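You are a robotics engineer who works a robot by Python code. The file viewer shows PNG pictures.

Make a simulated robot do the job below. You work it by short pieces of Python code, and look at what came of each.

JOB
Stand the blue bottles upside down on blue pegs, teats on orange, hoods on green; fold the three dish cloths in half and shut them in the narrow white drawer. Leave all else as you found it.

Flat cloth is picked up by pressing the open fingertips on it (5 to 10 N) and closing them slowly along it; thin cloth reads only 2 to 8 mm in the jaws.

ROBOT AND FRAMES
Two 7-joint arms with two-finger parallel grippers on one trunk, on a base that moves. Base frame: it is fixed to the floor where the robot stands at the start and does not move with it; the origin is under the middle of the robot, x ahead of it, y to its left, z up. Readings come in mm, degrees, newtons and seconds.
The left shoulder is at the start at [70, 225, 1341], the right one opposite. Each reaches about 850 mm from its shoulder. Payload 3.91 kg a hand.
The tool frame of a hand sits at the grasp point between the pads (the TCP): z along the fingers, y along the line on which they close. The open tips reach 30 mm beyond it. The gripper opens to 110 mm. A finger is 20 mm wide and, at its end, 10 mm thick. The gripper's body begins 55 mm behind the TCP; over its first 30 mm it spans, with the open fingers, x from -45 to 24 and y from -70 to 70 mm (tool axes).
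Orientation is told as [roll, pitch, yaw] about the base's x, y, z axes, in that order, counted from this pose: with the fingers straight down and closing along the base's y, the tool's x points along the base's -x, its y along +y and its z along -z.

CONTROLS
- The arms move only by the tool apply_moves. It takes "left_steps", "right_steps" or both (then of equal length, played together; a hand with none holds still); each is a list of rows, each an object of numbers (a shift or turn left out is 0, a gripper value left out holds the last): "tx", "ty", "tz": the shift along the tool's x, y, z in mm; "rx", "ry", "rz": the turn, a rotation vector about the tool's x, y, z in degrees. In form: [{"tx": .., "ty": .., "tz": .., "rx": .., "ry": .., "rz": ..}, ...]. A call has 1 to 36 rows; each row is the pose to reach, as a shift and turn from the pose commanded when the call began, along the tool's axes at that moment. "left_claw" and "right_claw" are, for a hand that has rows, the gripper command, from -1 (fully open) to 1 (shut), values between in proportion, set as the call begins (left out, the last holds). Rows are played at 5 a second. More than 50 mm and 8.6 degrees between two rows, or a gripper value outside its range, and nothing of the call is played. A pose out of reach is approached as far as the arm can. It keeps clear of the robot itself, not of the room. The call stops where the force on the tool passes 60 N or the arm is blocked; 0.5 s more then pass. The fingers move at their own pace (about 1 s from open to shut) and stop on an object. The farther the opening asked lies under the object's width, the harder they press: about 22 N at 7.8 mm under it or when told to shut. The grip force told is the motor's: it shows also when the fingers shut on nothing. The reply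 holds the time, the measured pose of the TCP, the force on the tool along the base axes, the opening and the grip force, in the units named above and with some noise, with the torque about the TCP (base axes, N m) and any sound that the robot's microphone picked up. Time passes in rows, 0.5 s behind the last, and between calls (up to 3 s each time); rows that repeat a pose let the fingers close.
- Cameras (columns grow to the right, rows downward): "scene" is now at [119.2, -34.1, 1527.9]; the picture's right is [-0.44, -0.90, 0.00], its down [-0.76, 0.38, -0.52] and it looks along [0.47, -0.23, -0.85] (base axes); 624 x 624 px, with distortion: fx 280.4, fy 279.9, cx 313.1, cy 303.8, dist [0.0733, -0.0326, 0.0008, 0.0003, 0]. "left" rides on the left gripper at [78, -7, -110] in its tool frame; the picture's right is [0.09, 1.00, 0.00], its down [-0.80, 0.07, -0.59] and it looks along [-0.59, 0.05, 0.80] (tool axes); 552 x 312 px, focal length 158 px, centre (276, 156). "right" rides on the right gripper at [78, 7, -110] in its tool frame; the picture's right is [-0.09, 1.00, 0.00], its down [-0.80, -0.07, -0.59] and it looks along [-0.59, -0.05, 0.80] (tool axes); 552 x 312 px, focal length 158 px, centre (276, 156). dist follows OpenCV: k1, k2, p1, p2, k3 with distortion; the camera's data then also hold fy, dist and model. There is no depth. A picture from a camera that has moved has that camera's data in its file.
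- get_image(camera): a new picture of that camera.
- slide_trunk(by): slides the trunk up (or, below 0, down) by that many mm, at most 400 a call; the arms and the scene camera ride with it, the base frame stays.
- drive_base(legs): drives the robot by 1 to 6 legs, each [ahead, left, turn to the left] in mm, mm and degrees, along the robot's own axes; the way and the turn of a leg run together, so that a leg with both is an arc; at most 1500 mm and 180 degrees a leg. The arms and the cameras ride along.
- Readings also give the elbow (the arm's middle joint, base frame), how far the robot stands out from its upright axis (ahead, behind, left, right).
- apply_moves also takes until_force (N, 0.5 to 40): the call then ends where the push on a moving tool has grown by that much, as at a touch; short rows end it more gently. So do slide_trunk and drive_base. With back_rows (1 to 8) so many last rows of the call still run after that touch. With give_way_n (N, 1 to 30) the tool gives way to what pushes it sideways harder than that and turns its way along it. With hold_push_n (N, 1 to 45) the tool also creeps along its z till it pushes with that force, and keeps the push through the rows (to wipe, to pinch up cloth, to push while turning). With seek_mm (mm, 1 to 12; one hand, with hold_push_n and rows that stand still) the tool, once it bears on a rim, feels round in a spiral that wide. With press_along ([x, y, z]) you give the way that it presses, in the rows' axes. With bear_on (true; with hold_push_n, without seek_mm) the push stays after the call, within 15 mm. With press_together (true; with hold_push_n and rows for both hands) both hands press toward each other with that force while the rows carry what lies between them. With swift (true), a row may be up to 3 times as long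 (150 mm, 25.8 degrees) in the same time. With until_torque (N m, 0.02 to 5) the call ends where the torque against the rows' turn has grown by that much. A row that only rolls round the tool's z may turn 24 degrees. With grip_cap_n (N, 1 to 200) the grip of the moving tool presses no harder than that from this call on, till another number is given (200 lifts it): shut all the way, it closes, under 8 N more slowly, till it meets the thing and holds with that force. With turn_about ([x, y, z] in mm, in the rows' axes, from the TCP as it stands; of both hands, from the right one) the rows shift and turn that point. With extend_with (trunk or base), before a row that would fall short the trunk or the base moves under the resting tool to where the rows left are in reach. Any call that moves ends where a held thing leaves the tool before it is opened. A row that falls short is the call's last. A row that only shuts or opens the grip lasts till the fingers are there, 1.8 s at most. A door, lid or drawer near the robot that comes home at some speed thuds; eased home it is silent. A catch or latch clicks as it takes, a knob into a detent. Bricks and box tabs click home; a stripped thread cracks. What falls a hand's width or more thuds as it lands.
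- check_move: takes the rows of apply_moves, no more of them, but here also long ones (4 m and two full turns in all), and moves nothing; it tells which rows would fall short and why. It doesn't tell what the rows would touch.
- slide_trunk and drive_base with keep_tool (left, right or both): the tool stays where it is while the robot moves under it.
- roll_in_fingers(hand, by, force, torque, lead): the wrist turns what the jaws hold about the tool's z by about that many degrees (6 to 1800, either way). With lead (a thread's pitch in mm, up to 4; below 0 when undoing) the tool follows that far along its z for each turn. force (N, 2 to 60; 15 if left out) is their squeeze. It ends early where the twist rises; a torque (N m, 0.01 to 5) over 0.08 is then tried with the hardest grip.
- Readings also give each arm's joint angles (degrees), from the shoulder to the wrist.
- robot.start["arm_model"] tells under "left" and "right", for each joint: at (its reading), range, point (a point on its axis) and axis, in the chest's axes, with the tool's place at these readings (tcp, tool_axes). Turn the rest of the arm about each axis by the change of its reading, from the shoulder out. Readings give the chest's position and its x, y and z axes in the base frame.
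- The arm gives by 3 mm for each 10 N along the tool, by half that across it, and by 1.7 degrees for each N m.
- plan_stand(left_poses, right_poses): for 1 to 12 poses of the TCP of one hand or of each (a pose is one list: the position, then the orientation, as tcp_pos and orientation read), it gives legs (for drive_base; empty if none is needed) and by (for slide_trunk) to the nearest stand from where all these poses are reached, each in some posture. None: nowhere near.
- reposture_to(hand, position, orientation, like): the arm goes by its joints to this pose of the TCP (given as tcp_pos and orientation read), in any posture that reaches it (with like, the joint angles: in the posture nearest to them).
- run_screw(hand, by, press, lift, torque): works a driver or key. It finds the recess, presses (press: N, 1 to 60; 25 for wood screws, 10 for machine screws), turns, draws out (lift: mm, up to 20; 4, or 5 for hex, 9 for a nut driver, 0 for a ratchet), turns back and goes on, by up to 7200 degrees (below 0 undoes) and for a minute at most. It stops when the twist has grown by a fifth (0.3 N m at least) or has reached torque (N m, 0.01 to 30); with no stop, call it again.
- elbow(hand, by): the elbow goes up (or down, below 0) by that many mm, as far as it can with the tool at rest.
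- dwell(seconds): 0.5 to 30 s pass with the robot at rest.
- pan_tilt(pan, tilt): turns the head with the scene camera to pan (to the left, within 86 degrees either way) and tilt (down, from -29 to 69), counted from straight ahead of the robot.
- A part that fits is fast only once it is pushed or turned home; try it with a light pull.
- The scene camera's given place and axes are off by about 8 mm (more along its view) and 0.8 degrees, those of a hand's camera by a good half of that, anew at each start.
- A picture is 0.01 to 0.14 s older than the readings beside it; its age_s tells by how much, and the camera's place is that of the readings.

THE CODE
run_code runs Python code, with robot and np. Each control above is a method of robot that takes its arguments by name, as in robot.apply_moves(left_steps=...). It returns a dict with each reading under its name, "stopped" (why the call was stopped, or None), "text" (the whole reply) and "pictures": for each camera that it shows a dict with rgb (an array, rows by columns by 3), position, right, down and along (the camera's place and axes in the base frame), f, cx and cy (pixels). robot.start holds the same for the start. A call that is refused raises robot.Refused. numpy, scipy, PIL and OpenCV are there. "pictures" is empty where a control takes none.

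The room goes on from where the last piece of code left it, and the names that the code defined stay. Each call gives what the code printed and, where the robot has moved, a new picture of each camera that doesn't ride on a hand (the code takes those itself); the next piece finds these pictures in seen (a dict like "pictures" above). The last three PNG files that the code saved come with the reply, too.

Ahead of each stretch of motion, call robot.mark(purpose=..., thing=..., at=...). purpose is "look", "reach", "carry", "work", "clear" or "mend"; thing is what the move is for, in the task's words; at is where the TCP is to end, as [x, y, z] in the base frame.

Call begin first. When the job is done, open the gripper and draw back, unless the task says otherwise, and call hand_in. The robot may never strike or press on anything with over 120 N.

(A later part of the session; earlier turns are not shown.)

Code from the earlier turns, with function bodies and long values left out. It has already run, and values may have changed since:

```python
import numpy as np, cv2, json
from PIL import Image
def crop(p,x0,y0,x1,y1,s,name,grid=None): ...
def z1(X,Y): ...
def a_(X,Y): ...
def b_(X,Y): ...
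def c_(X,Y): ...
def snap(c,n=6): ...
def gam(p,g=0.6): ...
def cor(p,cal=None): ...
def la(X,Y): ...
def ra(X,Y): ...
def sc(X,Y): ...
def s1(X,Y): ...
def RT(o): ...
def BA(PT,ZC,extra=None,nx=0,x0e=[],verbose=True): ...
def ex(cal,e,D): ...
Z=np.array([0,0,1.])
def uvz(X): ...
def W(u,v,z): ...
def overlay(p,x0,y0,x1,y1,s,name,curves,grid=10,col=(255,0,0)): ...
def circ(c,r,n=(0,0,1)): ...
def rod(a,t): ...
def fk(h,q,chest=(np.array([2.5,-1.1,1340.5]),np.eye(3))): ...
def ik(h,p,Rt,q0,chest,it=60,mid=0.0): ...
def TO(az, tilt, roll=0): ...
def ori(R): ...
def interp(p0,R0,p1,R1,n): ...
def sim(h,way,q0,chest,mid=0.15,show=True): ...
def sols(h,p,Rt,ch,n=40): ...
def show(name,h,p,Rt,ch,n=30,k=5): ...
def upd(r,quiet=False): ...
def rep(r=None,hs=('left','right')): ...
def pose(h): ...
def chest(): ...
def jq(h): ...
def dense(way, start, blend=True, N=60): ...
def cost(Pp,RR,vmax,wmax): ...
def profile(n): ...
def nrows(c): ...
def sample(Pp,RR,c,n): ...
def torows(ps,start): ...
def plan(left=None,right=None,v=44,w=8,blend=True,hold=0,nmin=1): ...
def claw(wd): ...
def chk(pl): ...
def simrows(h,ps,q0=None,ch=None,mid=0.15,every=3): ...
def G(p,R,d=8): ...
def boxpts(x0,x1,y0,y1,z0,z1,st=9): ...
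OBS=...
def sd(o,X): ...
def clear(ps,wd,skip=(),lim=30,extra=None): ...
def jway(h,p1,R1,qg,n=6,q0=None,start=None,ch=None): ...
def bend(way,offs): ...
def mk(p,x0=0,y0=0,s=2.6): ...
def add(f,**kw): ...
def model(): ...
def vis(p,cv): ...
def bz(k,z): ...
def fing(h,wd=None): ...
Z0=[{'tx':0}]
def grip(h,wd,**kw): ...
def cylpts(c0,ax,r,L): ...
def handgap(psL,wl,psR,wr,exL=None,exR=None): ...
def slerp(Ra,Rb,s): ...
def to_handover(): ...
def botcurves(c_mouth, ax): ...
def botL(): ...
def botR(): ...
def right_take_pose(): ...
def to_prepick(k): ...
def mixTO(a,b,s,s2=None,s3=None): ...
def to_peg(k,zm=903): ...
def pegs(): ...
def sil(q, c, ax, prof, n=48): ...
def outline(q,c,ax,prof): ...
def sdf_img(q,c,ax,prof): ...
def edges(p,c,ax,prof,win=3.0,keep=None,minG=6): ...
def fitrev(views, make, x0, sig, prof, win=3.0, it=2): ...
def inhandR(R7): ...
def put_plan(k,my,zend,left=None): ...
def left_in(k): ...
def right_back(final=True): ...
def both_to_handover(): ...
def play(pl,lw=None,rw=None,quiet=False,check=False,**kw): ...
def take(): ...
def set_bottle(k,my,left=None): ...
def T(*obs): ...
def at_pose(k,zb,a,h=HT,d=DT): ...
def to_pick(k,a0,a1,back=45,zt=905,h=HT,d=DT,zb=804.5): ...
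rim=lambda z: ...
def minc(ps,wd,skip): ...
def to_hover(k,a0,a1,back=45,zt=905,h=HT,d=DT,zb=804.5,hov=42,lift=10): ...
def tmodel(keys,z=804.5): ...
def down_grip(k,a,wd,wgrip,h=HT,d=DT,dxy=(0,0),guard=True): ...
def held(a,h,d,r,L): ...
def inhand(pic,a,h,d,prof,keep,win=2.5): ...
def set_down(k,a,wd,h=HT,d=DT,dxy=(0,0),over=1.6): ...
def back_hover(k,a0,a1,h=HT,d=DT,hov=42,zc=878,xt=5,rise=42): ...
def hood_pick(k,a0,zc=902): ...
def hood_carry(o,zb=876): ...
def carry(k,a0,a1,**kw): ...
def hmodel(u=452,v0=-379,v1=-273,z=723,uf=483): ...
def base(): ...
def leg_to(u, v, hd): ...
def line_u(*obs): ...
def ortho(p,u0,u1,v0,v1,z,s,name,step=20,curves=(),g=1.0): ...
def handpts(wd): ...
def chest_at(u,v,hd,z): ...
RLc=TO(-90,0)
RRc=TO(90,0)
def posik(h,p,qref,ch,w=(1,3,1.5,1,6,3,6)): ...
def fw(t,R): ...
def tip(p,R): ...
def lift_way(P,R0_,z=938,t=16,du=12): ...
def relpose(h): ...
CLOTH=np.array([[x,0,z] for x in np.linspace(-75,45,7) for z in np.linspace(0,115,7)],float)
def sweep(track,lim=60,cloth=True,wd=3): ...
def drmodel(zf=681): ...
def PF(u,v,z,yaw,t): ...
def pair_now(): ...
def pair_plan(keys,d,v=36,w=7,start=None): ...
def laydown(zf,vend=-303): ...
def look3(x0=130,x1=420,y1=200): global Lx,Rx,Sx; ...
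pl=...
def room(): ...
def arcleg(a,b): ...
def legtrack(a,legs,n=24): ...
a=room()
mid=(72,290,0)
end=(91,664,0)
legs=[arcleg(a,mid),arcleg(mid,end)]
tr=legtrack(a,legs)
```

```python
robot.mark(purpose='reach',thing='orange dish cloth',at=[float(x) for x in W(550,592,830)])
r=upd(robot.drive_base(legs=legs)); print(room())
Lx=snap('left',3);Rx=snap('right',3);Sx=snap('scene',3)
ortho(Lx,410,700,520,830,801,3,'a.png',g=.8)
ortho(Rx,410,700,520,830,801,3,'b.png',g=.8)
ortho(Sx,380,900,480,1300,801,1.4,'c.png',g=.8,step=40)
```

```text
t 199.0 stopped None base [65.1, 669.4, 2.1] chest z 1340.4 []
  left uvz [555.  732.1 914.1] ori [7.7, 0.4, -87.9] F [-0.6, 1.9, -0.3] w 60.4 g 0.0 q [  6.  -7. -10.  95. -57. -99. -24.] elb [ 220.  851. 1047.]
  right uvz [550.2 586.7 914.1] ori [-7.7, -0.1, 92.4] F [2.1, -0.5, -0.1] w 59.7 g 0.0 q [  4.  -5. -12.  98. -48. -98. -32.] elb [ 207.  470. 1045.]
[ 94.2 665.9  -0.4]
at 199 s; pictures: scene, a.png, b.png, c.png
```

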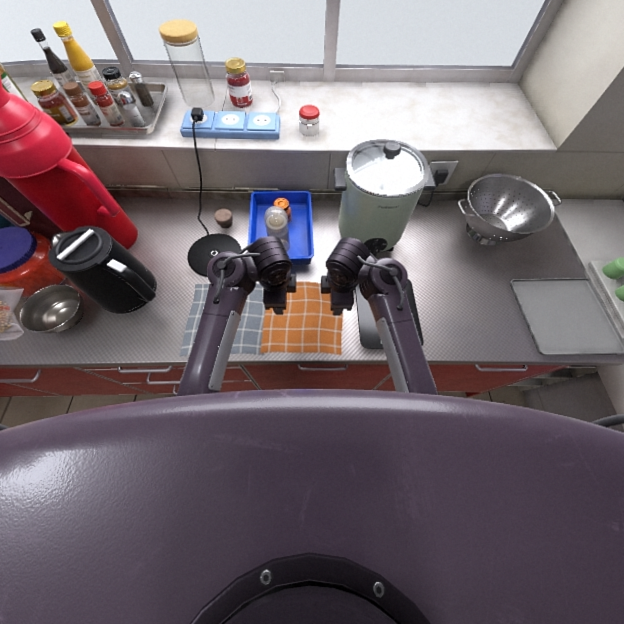

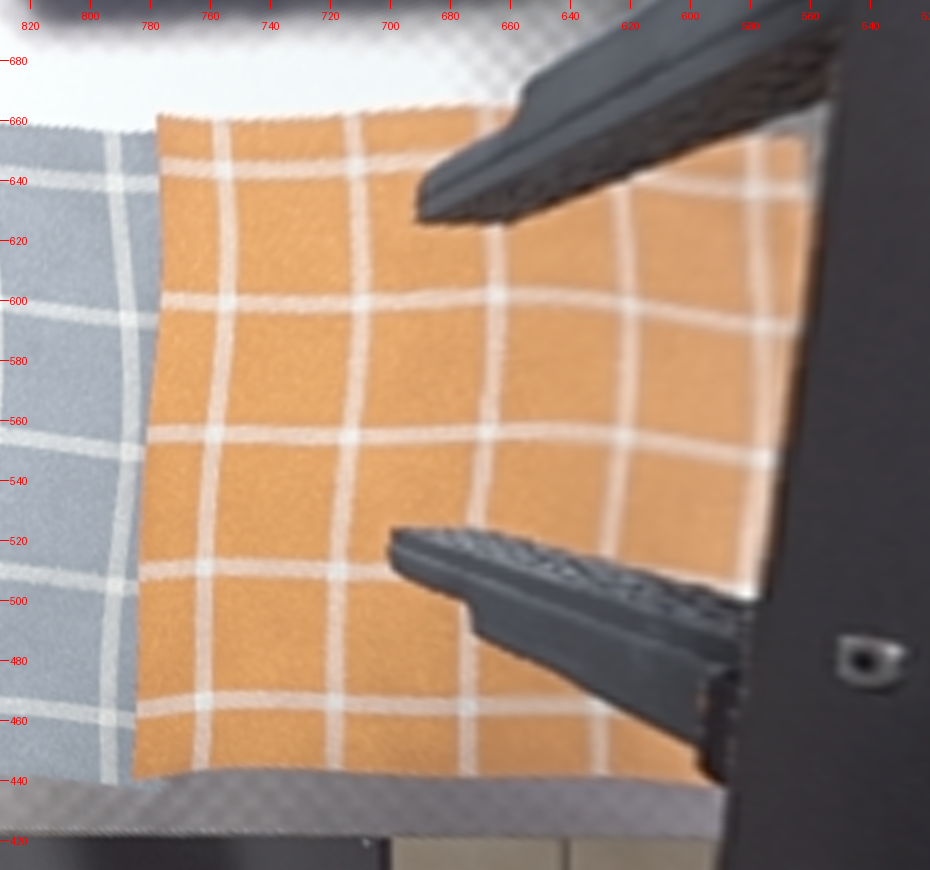

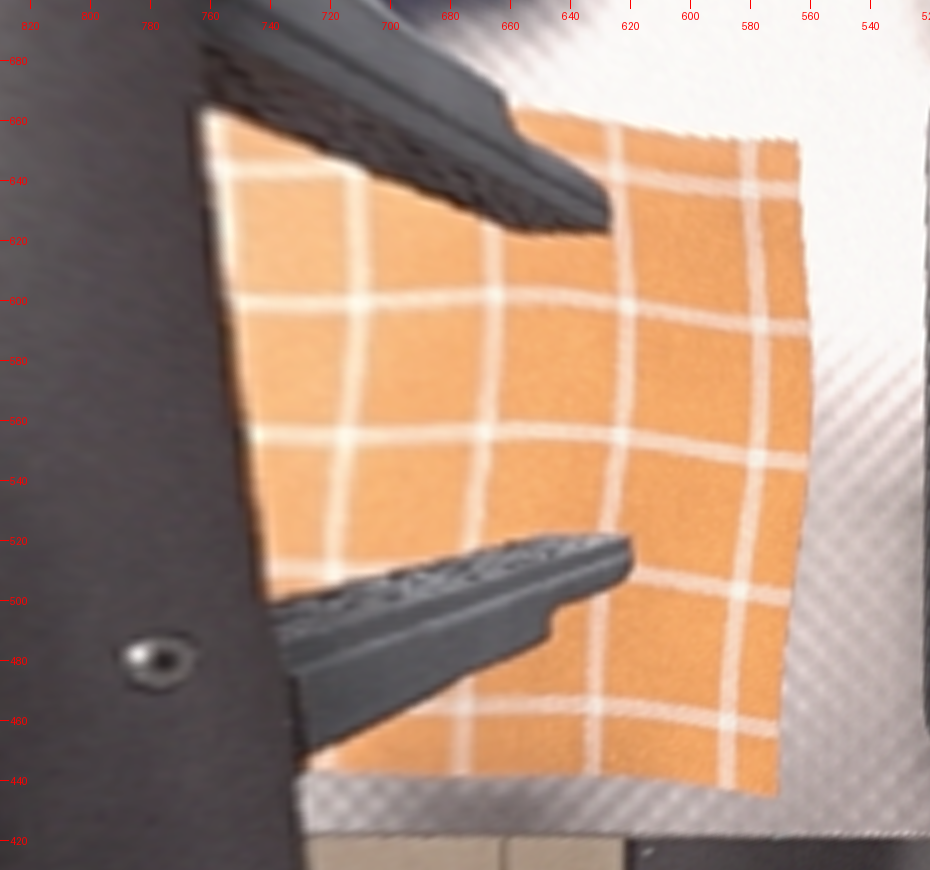

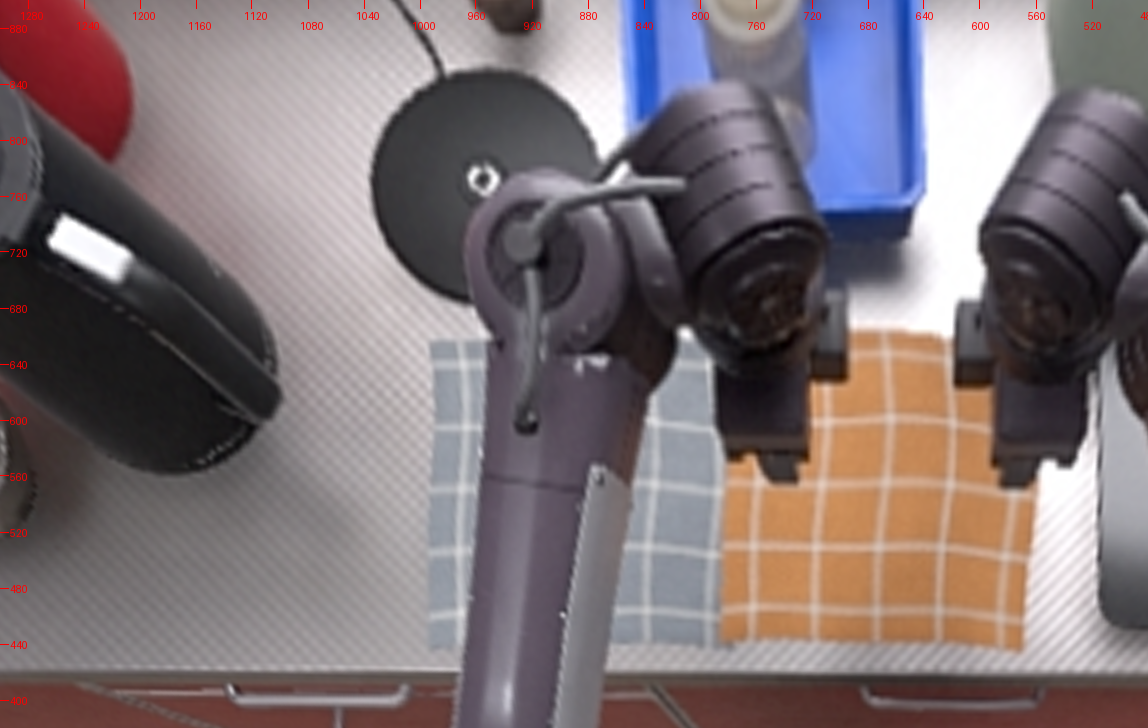

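```python
PL_=W(552.3,739,0); PR_=W(546.3,591.5,0)
pl=plan([(PL_+850*Z,RLc),(PL_+836*Z,RLc)],[(PR_+850*Z,RRc),(PR_+836*Z,RRc)],v=26,w=5)
print(len(pl['left'])); clear(pl['left'],60,lim=60); clear(pl['right'],60,lim=60)
robot.mark(purpose='reach',thing='orange dish cloth',at=[float(x) for x in PR_+830*Z])
r=play(pl,check=True)
r=upd(robot.apply_moves(left_steps=Z0*5,right_steps=Z0*5,hold_push_n=7))
print(r['text'])
```

```text
5
clearance {'counter': (6, 4)}
clearance {'counter': (6, 4), 'scale': (54, 4)}
t 200.4 stopped None base [65.1, 669.7, 2.1] chest z 1340.4 []
  left uvz [551.7 740.8 835.6] ori [0.0, -0.1, -87.5] F [0.0, 0.9, -0.3] w 60.4 g 0.1 q [ 10.  -2. -13.  79. -53. -89. -24.] elb [ 241.  876. 1049.]
  right uvz [546.4 592.2 835.6] ori [-0.1, 0.0, 92.4] F [1.2, -1.0, 0.4] w 59.7 g 0.0 q [  9.  -2. -15.  81. -44. -90. -31.] elb [ 228.  455. 1047.]
  >> ["left joints allow a turn about the tool's z of: [250.0, -240.0]", "right joints allow a turn about the tool's z of: [230.0, -250.0]"]
t 201.6 stopped None base [65.1, 669.7, 2.1] chest z 1340.6 []
  left uvz [552.9 740.6 831.2] ori [0.0, -0.1, -87.5] F [-1.9, 2.2, 9.0] w 60.4 g 0.2 q [ 11.  -1. -14.  78. -52. -88. -24.] elb [ 246.  879. 1051.]
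  right uvz [546.4 593.3 830.5] ori [0.0, 0.0, 92.4] F [-0.3, -1.0, 7.1] w 59.7 g 0.0 q [  9.  -2. -16.  80. -44. -88. -31.] elb [ 232.  453. 1048.]
  >> ['left_mean force: [-0.86, 2.11, 4.66]', 'right_mean force: [0.5, -0.37, 3.49]', "left joints allow a turn about the tool's z of: [250.0, -220.0]", "right joints allow a turn about the tool's z of: [210.0, -250.0]"]
clock: 201.6
left_tcp_pos: [520.1, 764.0, 831.2]
left_orientation: [0.0, -0.1, -87.5]
left_ft_force: [-1.9, 2.2, 9.0]
left_mean force: [-0.86, 2.11, 4.66]
left_moment: [-0.16, 0.03, -0.19]
left_width: 60.4
left_grip_force: 0.2
left_joint angles: [11.4, -1.1, -13.9, 77.5, -52.2, -87.8, -23.5]
left_elbow: [207.0, 889.0, 1051.0]
right_tcp_pos: [520.0, 616.6, 830.5]
right_orientation: [0.0, 0.0, 92.4]
right_ft_force: [-0.3, -1.0, 7.1]
right_mean force: [0.5, -0.37, 3.49]
right_moment: [-0.09, 0.28, -0.26]
right_width: 59.7
right_grip_force: 0.0
right_joint angles: [9.4, -1.6, -15.7, 79.5, -43.9, -88.5, -30.7]
right_elbow: [212.0, 463.0, 1048.0]
left joints allow a turn about the tool's z of: [250.0, -220.0]
right joints allow a turn about the tool's z of: [210.0, -250.0]
trunk travel left (down, up): [-836.0, 104.0]
robot x, y, heading: [65.1, 669.7, 2.1]
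stands out: [510.0, 260.0, 280.0, 280.0]
chest position: [68.7, 669.9, 1340.6]
chest axes: [[0.9993, 0.036, -0.0014], [-0.036, 0.9994, -0.0002], [0.0014, 0.0003, 1.0]]
head pan, tilt: [0.0, 62.0]
at 202 s; pictures: scene
```

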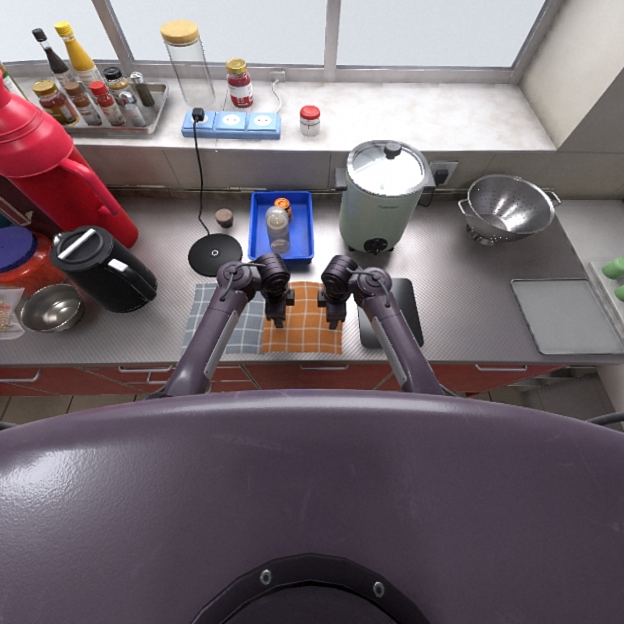

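```python
robot.mark(purpose='work',thing='orange dish cloth',at=[float(x) for x in PR_+830*Z])
r=upd(robot.apply_moves(left_steps=Z0*8,right_steps=Z0*8,left_claw=1,right_claw=1,hold_push_n=7,grip_cap_n=20))
Lx=snap('left',3);Rx=snap('right',3);Sx=snap('scene',3)
crop(Lx,130,0,420,220,4,'a.png');crop(Rx,130,0,420,220,4,'b.png');crop(Sx,170,240,400,380,5,'c.png')
```

```text
t 208.4 stopped None base [65.1, 669.6, 2.1] chest z 1340.4 []
  left uvz [553.1 740.  831.3] ori [0.3, -0.3, -87.7] F [-0.8, 0.0, 5.4] w 6.3 g 10.2 q [ 11.  -1. -14.  78. -52. -88. -24.] elb [ 245.  880. 1050.]
  right uvz [547.6 593.3 830.6] ori [-0.3, -0.2, 92.5] F [1.5, 0.8, 7.4] w 6.3 g 13.0 q [  9.  -1. -16.  80. -44. -88. -31.] elb [ 232.  453. 1048.]
  >> ['left_mean force: [-1.08, 0.2, 7.15]', 'right_mean force: [2.0, 0.51, 6.91]', "left joints allow a turn about the tool's z of: [250.0, -220.0]", "right joints allow a turn about the tool's z of: [210.0, -250.0]"]
at 208 s; pictures: scene, a.png, b.png, c.png
```

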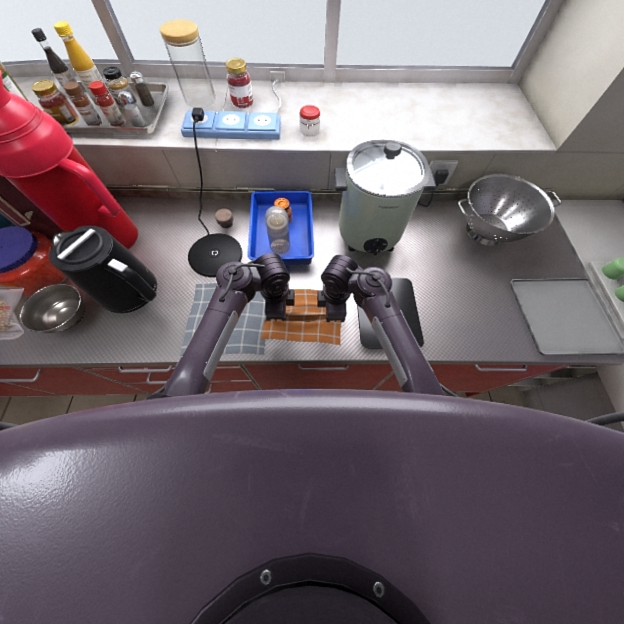

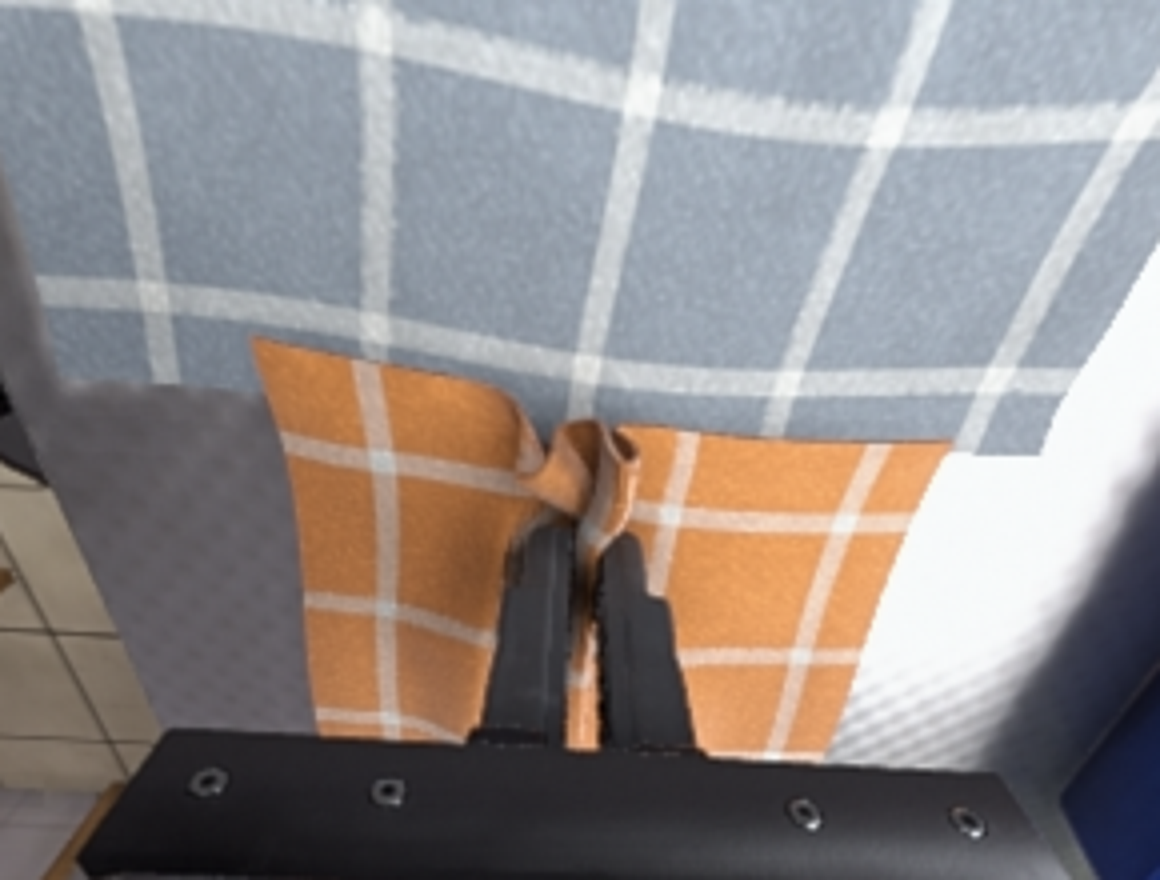

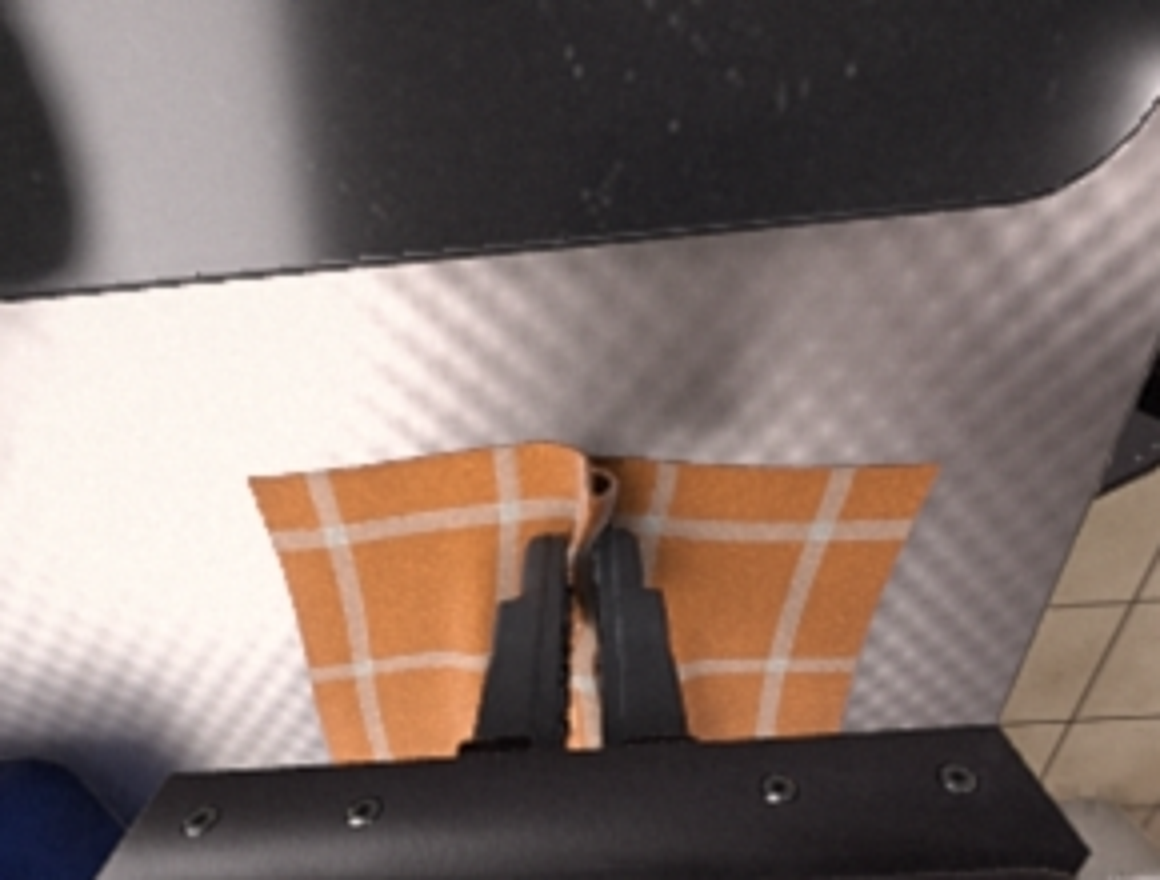

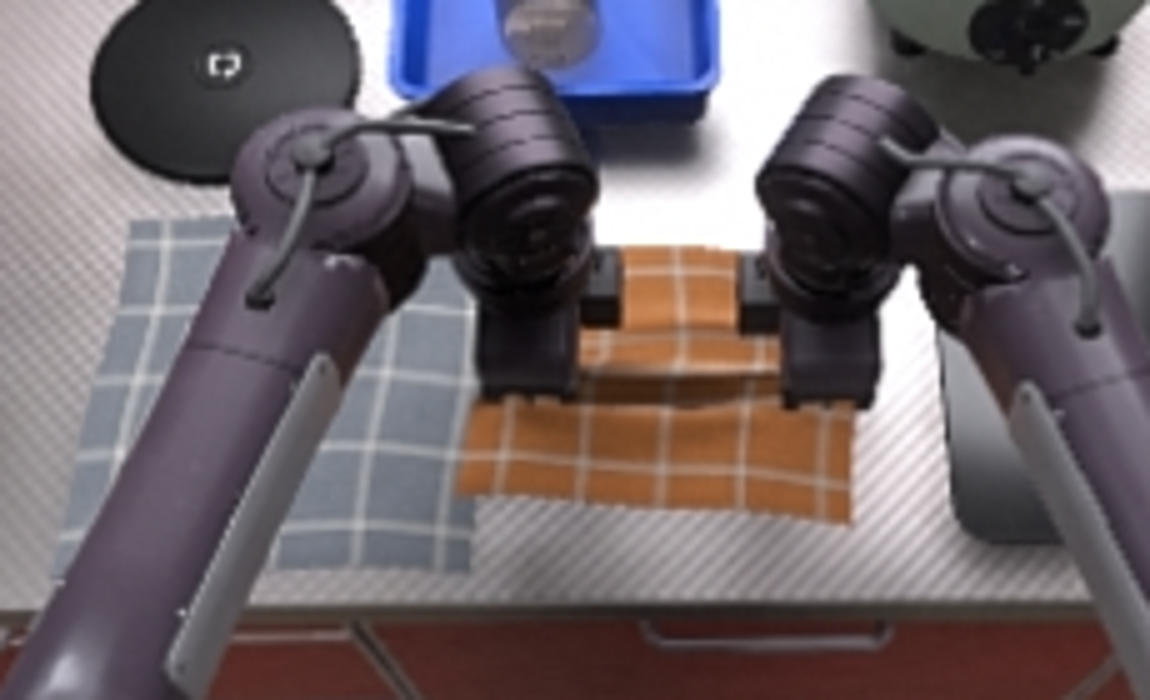

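```python
Lx=snap('left',6);Rx=snap('right',6)
crop(Lx,235,80,320,190,10,'a.png');crop(Rx,235,80,320,190,10,'b.png')
i1=ortho(Lx,430,680,670,820,801,3,None,g=.8); i2=ortho(Rx,430,680,530,680,801,3,None,g=.8); i3=ortho(Sx,430,680,540,820,801,3,None,g=.8)
im=Image.new('RGB',(i1.width+i2.width+i3.width,i1.height)); im.paste(i1,(0,0)); im.paste(i2,(i1.width,0)); im.paste(i3,(i1.width+i2.width,0)); im.save('c.png')
print(Lx['r']['left_width'],Lx['r']['right_width'],Lx['r']['left_grip_force'],Lx['r']['right_grip_force'])
```

```text
Traceback (most recent call last):
  File "code87", line 5, in <module>
    print(Lx['r']['left_width'],Lx['r']['right_width'],Lx['r']['left_grip_force'],Lx['r']['right_grip_force'])
          ~~~~~~~^^^^^^^^^^^^^^
KeyError: 'left_width'
at 208 s; pictures: a.png, b.png, c.png
```

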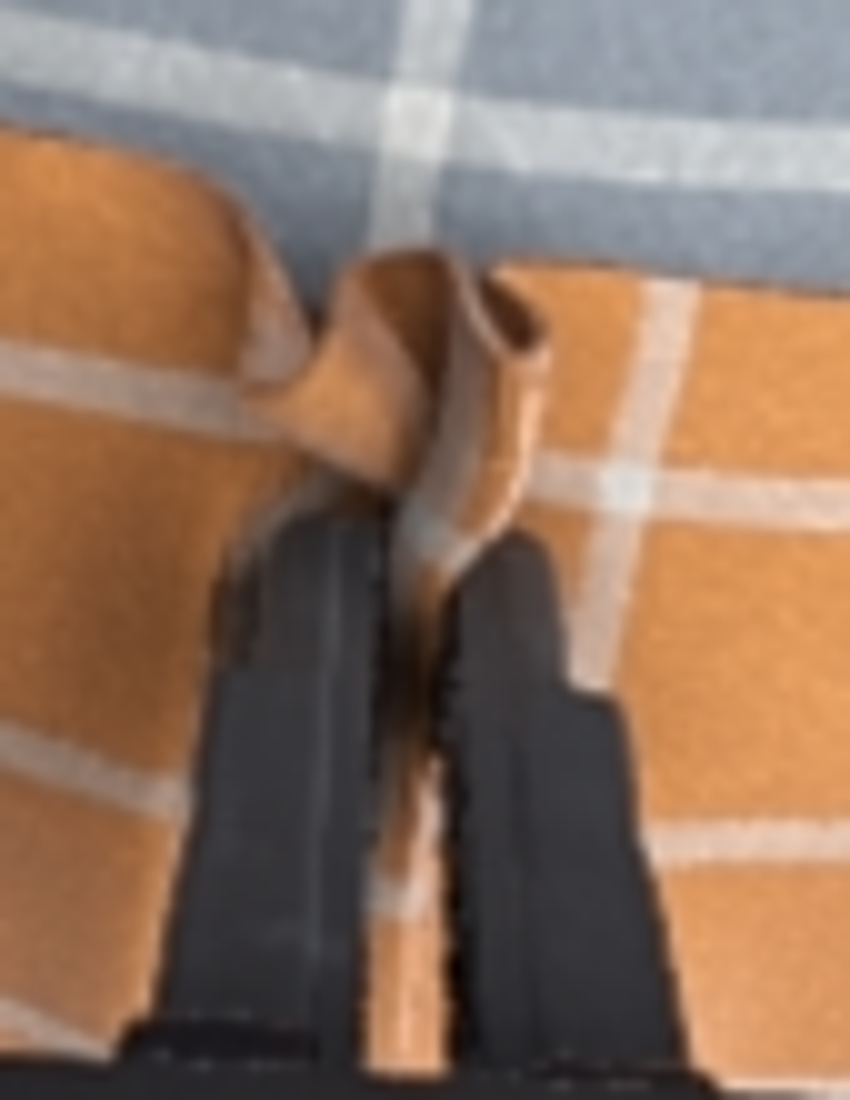

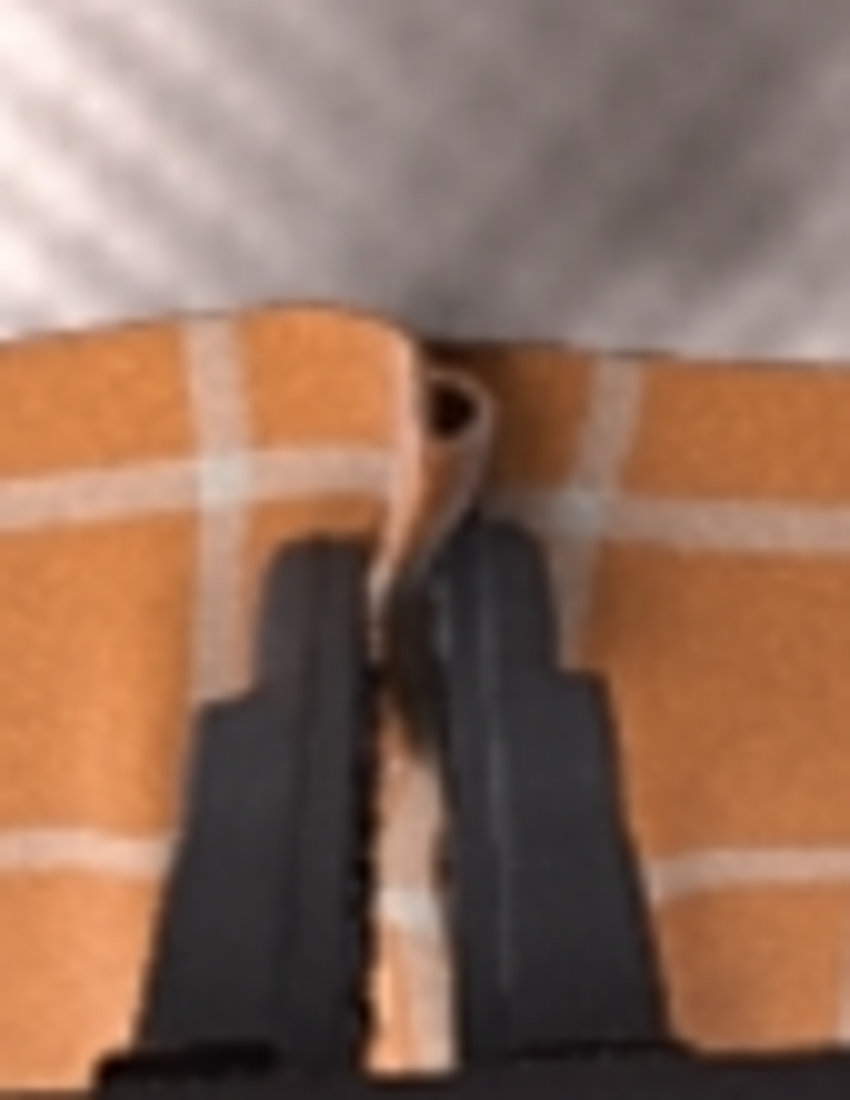

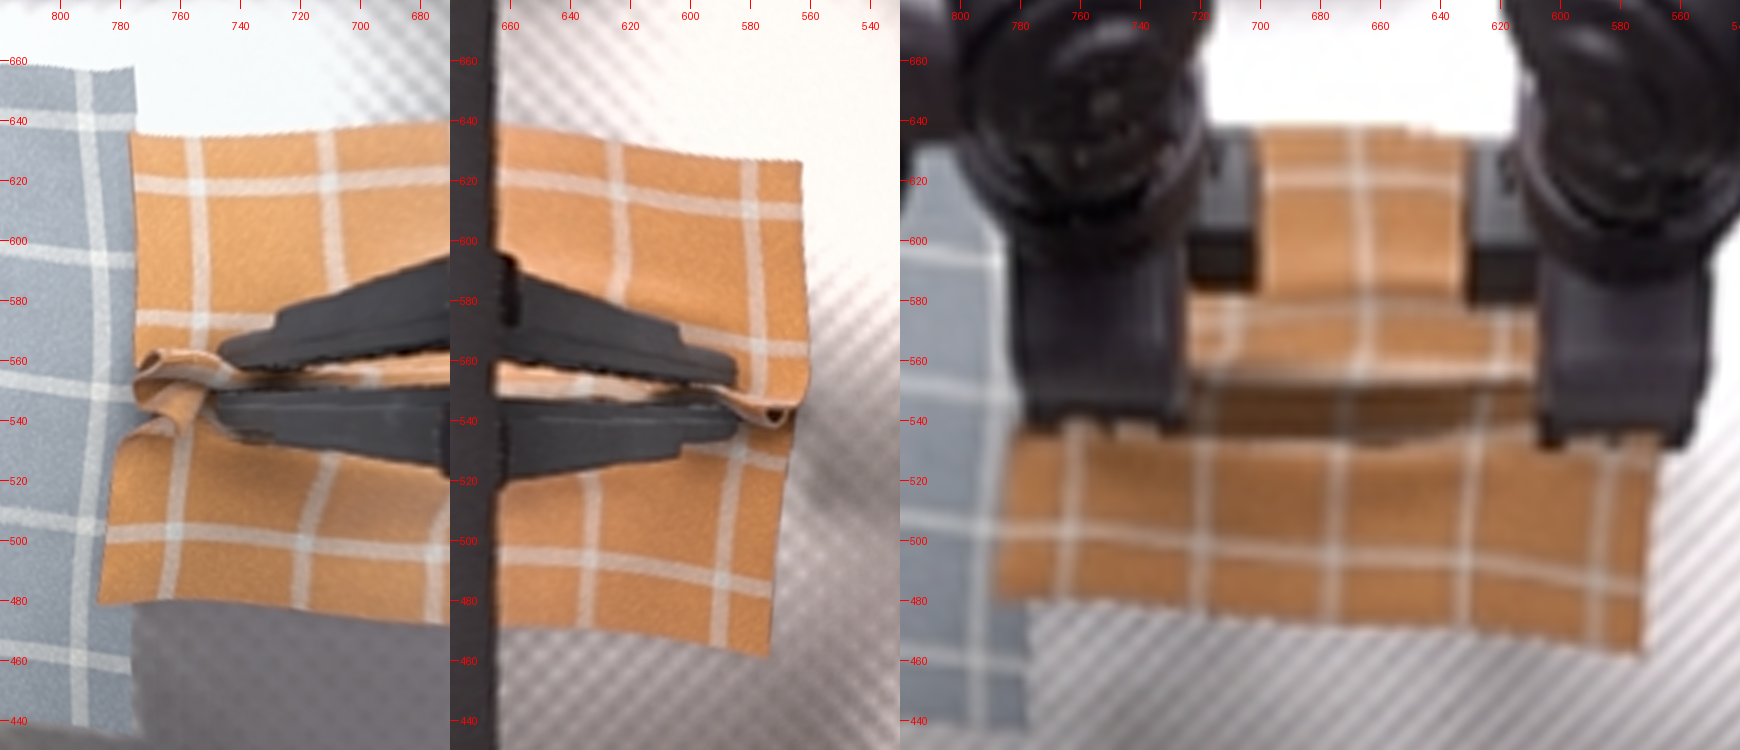

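```python
pl=plan(lift_way(PL_,RLc),lift_way(PR_,RRc),v=20,w=5); print(len(pl['left']))
robot.mark(purpose='carry',thing='orange dish cloth',at=[float(x) for x in pl['right'][-1][0]])
r=play(pl,check=True,grip_cap_n=200)
Lx=snap('left',3);Rx=snap('right',3);Sx=snap('scene',3)
crop(Lx,170,20,380,200,5,'a.png');crop(Rx,170,20,380,200,5,'b.png');crop(Sx,200,230,400,380,6,'c.png')
```

```text
9
t 211.2 stopped None base [65.1, 669.6, 2.1] chest z 1340.4 []
  left uvz [556.2 738.6 963.9] ori [15.4, 0.0, -87.2] F [0.9, -1.0, -0.7] w 2.3 g 21.9 q [   4.   -6.  -10.  106.  -58. -100.  -23.] elb [ 208.  853. 1045.]
  right uvz [549.1 591.4 962.9] ori [-15.8, 0.2, 92.5] F [1.7, 1.3, -0.1] w 2.3 g 22.2 q [  3.  -3. -15. 108. -48. -98. -29.] elb [ 197.  462. 1043.]
  >> ["left joints allow a turn about the tool's z of: [20.0, 0.0]", "right joints allow a turn about the tool's z of: [10.0, -50.0]"]
at 211 s; pictures: scene, a.png, b.png, c.png
```

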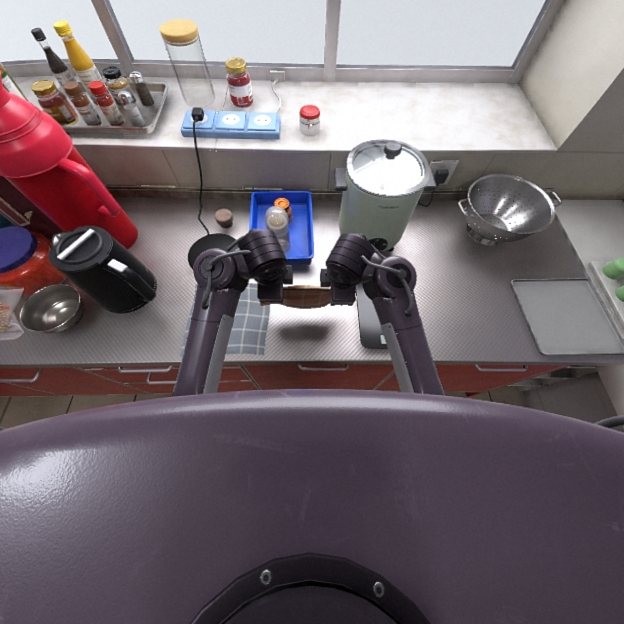

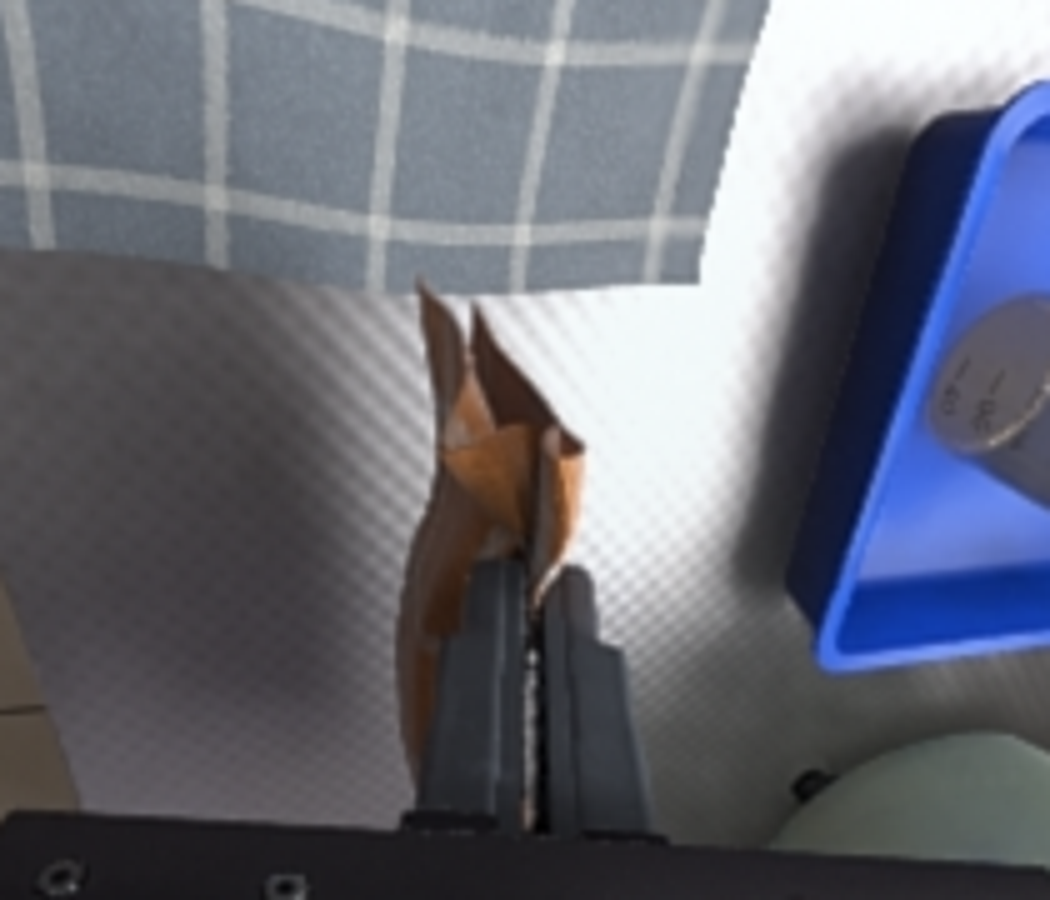

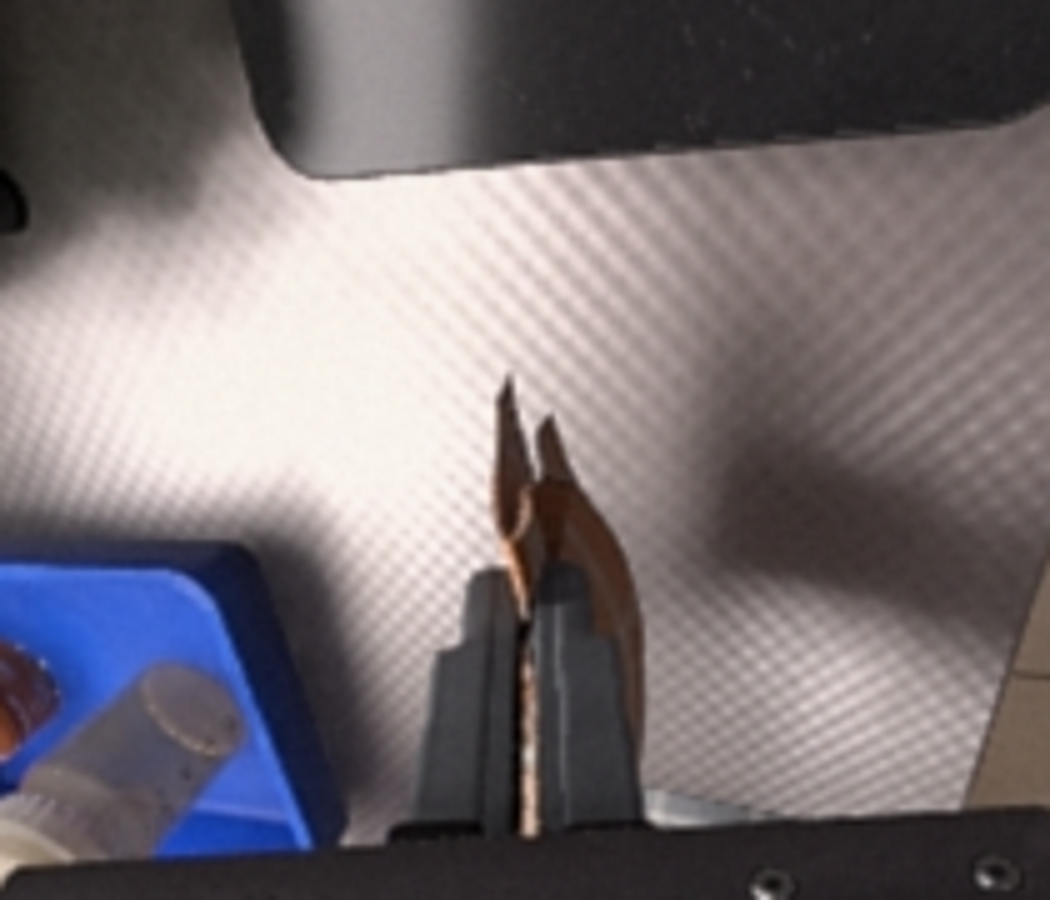

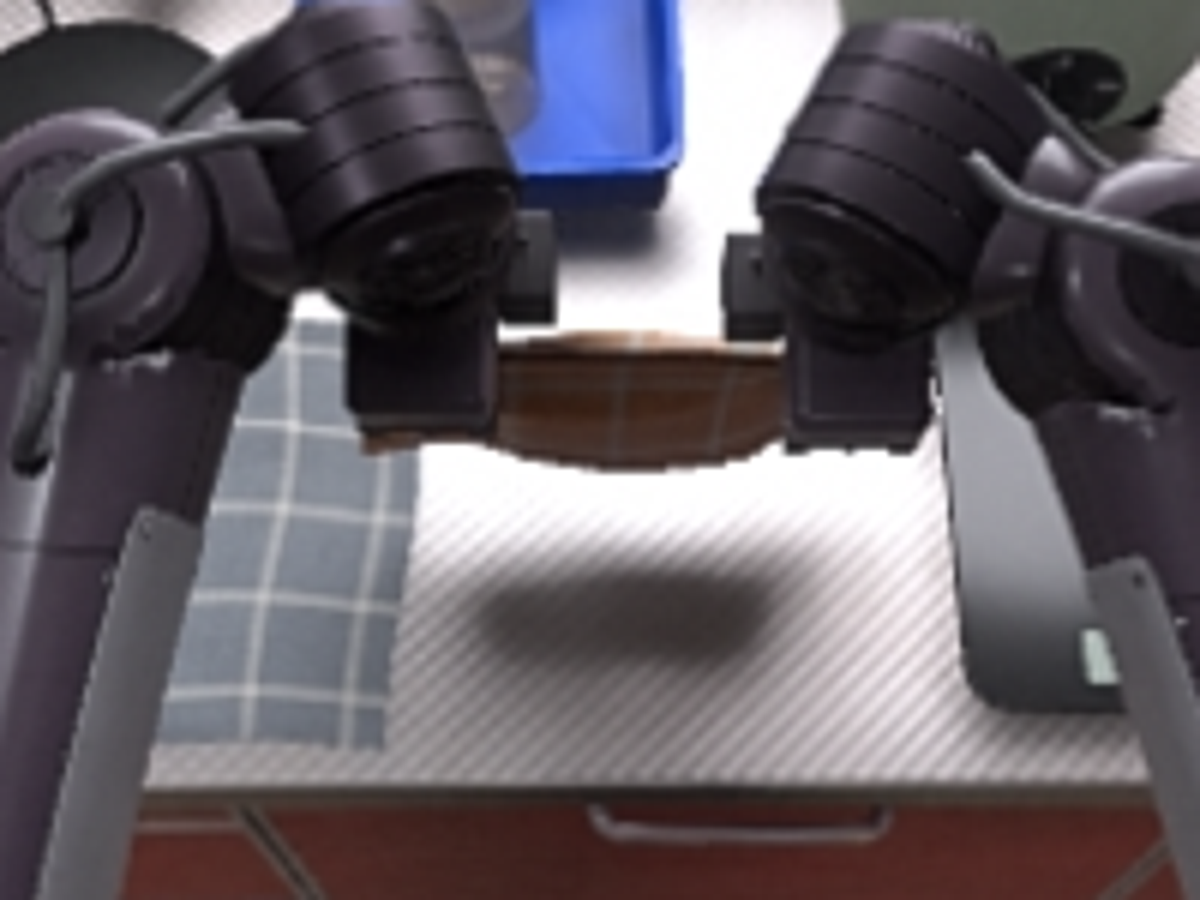

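```python
a=room(); print(a)
mid=(68,290,0); end=(44,75,-70)
legs=[arcleg(a,mid),arcleg(mid,end)]; print(legs)
tr=legtrack(a,legs); 
sweep(tr,cloth=True,wd=3,lim=70)
print(pair_now())
```

```text
[ 94.2 666.1  -0.4]
[[-24.932557224015046, -376.2131537645048, 0.3999999999999999], [110.39828287688027, -202.22804976566903, -70.0]]
clearance {'counter': (53, 0), 'scale': (35, 9), 'tray': (49, 41), 'trayrimL': (42, 34), 'trayrimF': (44, 39), 'trayrimR': (42, 41), 'cab': (53, 42), 'rack': (45, 42), 'gr1': (57, 42), 'wall': (63, 48)}
clearance {'counter': (52, 38), 'scale': (34, 20), 'trayrimL': (41, 31), 'tray': (47, 32), 'trayrimF': (41, 38), 'trayrimR': (41, 39), 'cab': (68, 39), 'rack': (67, 39), 'wall': (26, 48)}
(array([560.8, 665. , 934.5,   0.2,  15.6]), array([  7.3, 147.4,   0.9]))
at 211 s; pictures: none, as the robot has not moved
```

```python
end=(44,79,-70)
legs=[arcleg(a,mid),arcleg(mid,end)]
robot.mark(purpose='carry',thing='orange dish cloth',at=[float(x) for x in W(236,-301,730)])
r=upd(robot.drive_base(legs=legs)); print(room()); print(pair_now())
look3()
```

```text
t 217.3 stopped None base [42.9, 78.3, -67.5] chest z 1340.4 []
  left uvz [ 274.5 -328.5  963.3] ori [15.8, 0.1, -156.7] F [-1.1, 0.7, 0.1] w 2.3 g 21.8 q [   4.   -6.  -11.  106.  -58. -100.  -22.] elb [ 263.   39. 1045.]
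  right uvz [ 134.1 -374.1  962.9] ori [-15.8, 0.1, 23.0] F [2.3, -1.2, 0.6] w 2.3 g 22.1 q [  3.  -3. -15. 108. -48. -98. -29.] elb [-110.  -90. 1043.]
[ 46.3  76.4 -70. ]
(array([ 207.2, -358.9,  934.2,  -69.3,   15.8]), array([  6.8, 147.6,   0.4]))
at 217 s; pictures: scene, a.png, b.png, c.png
```

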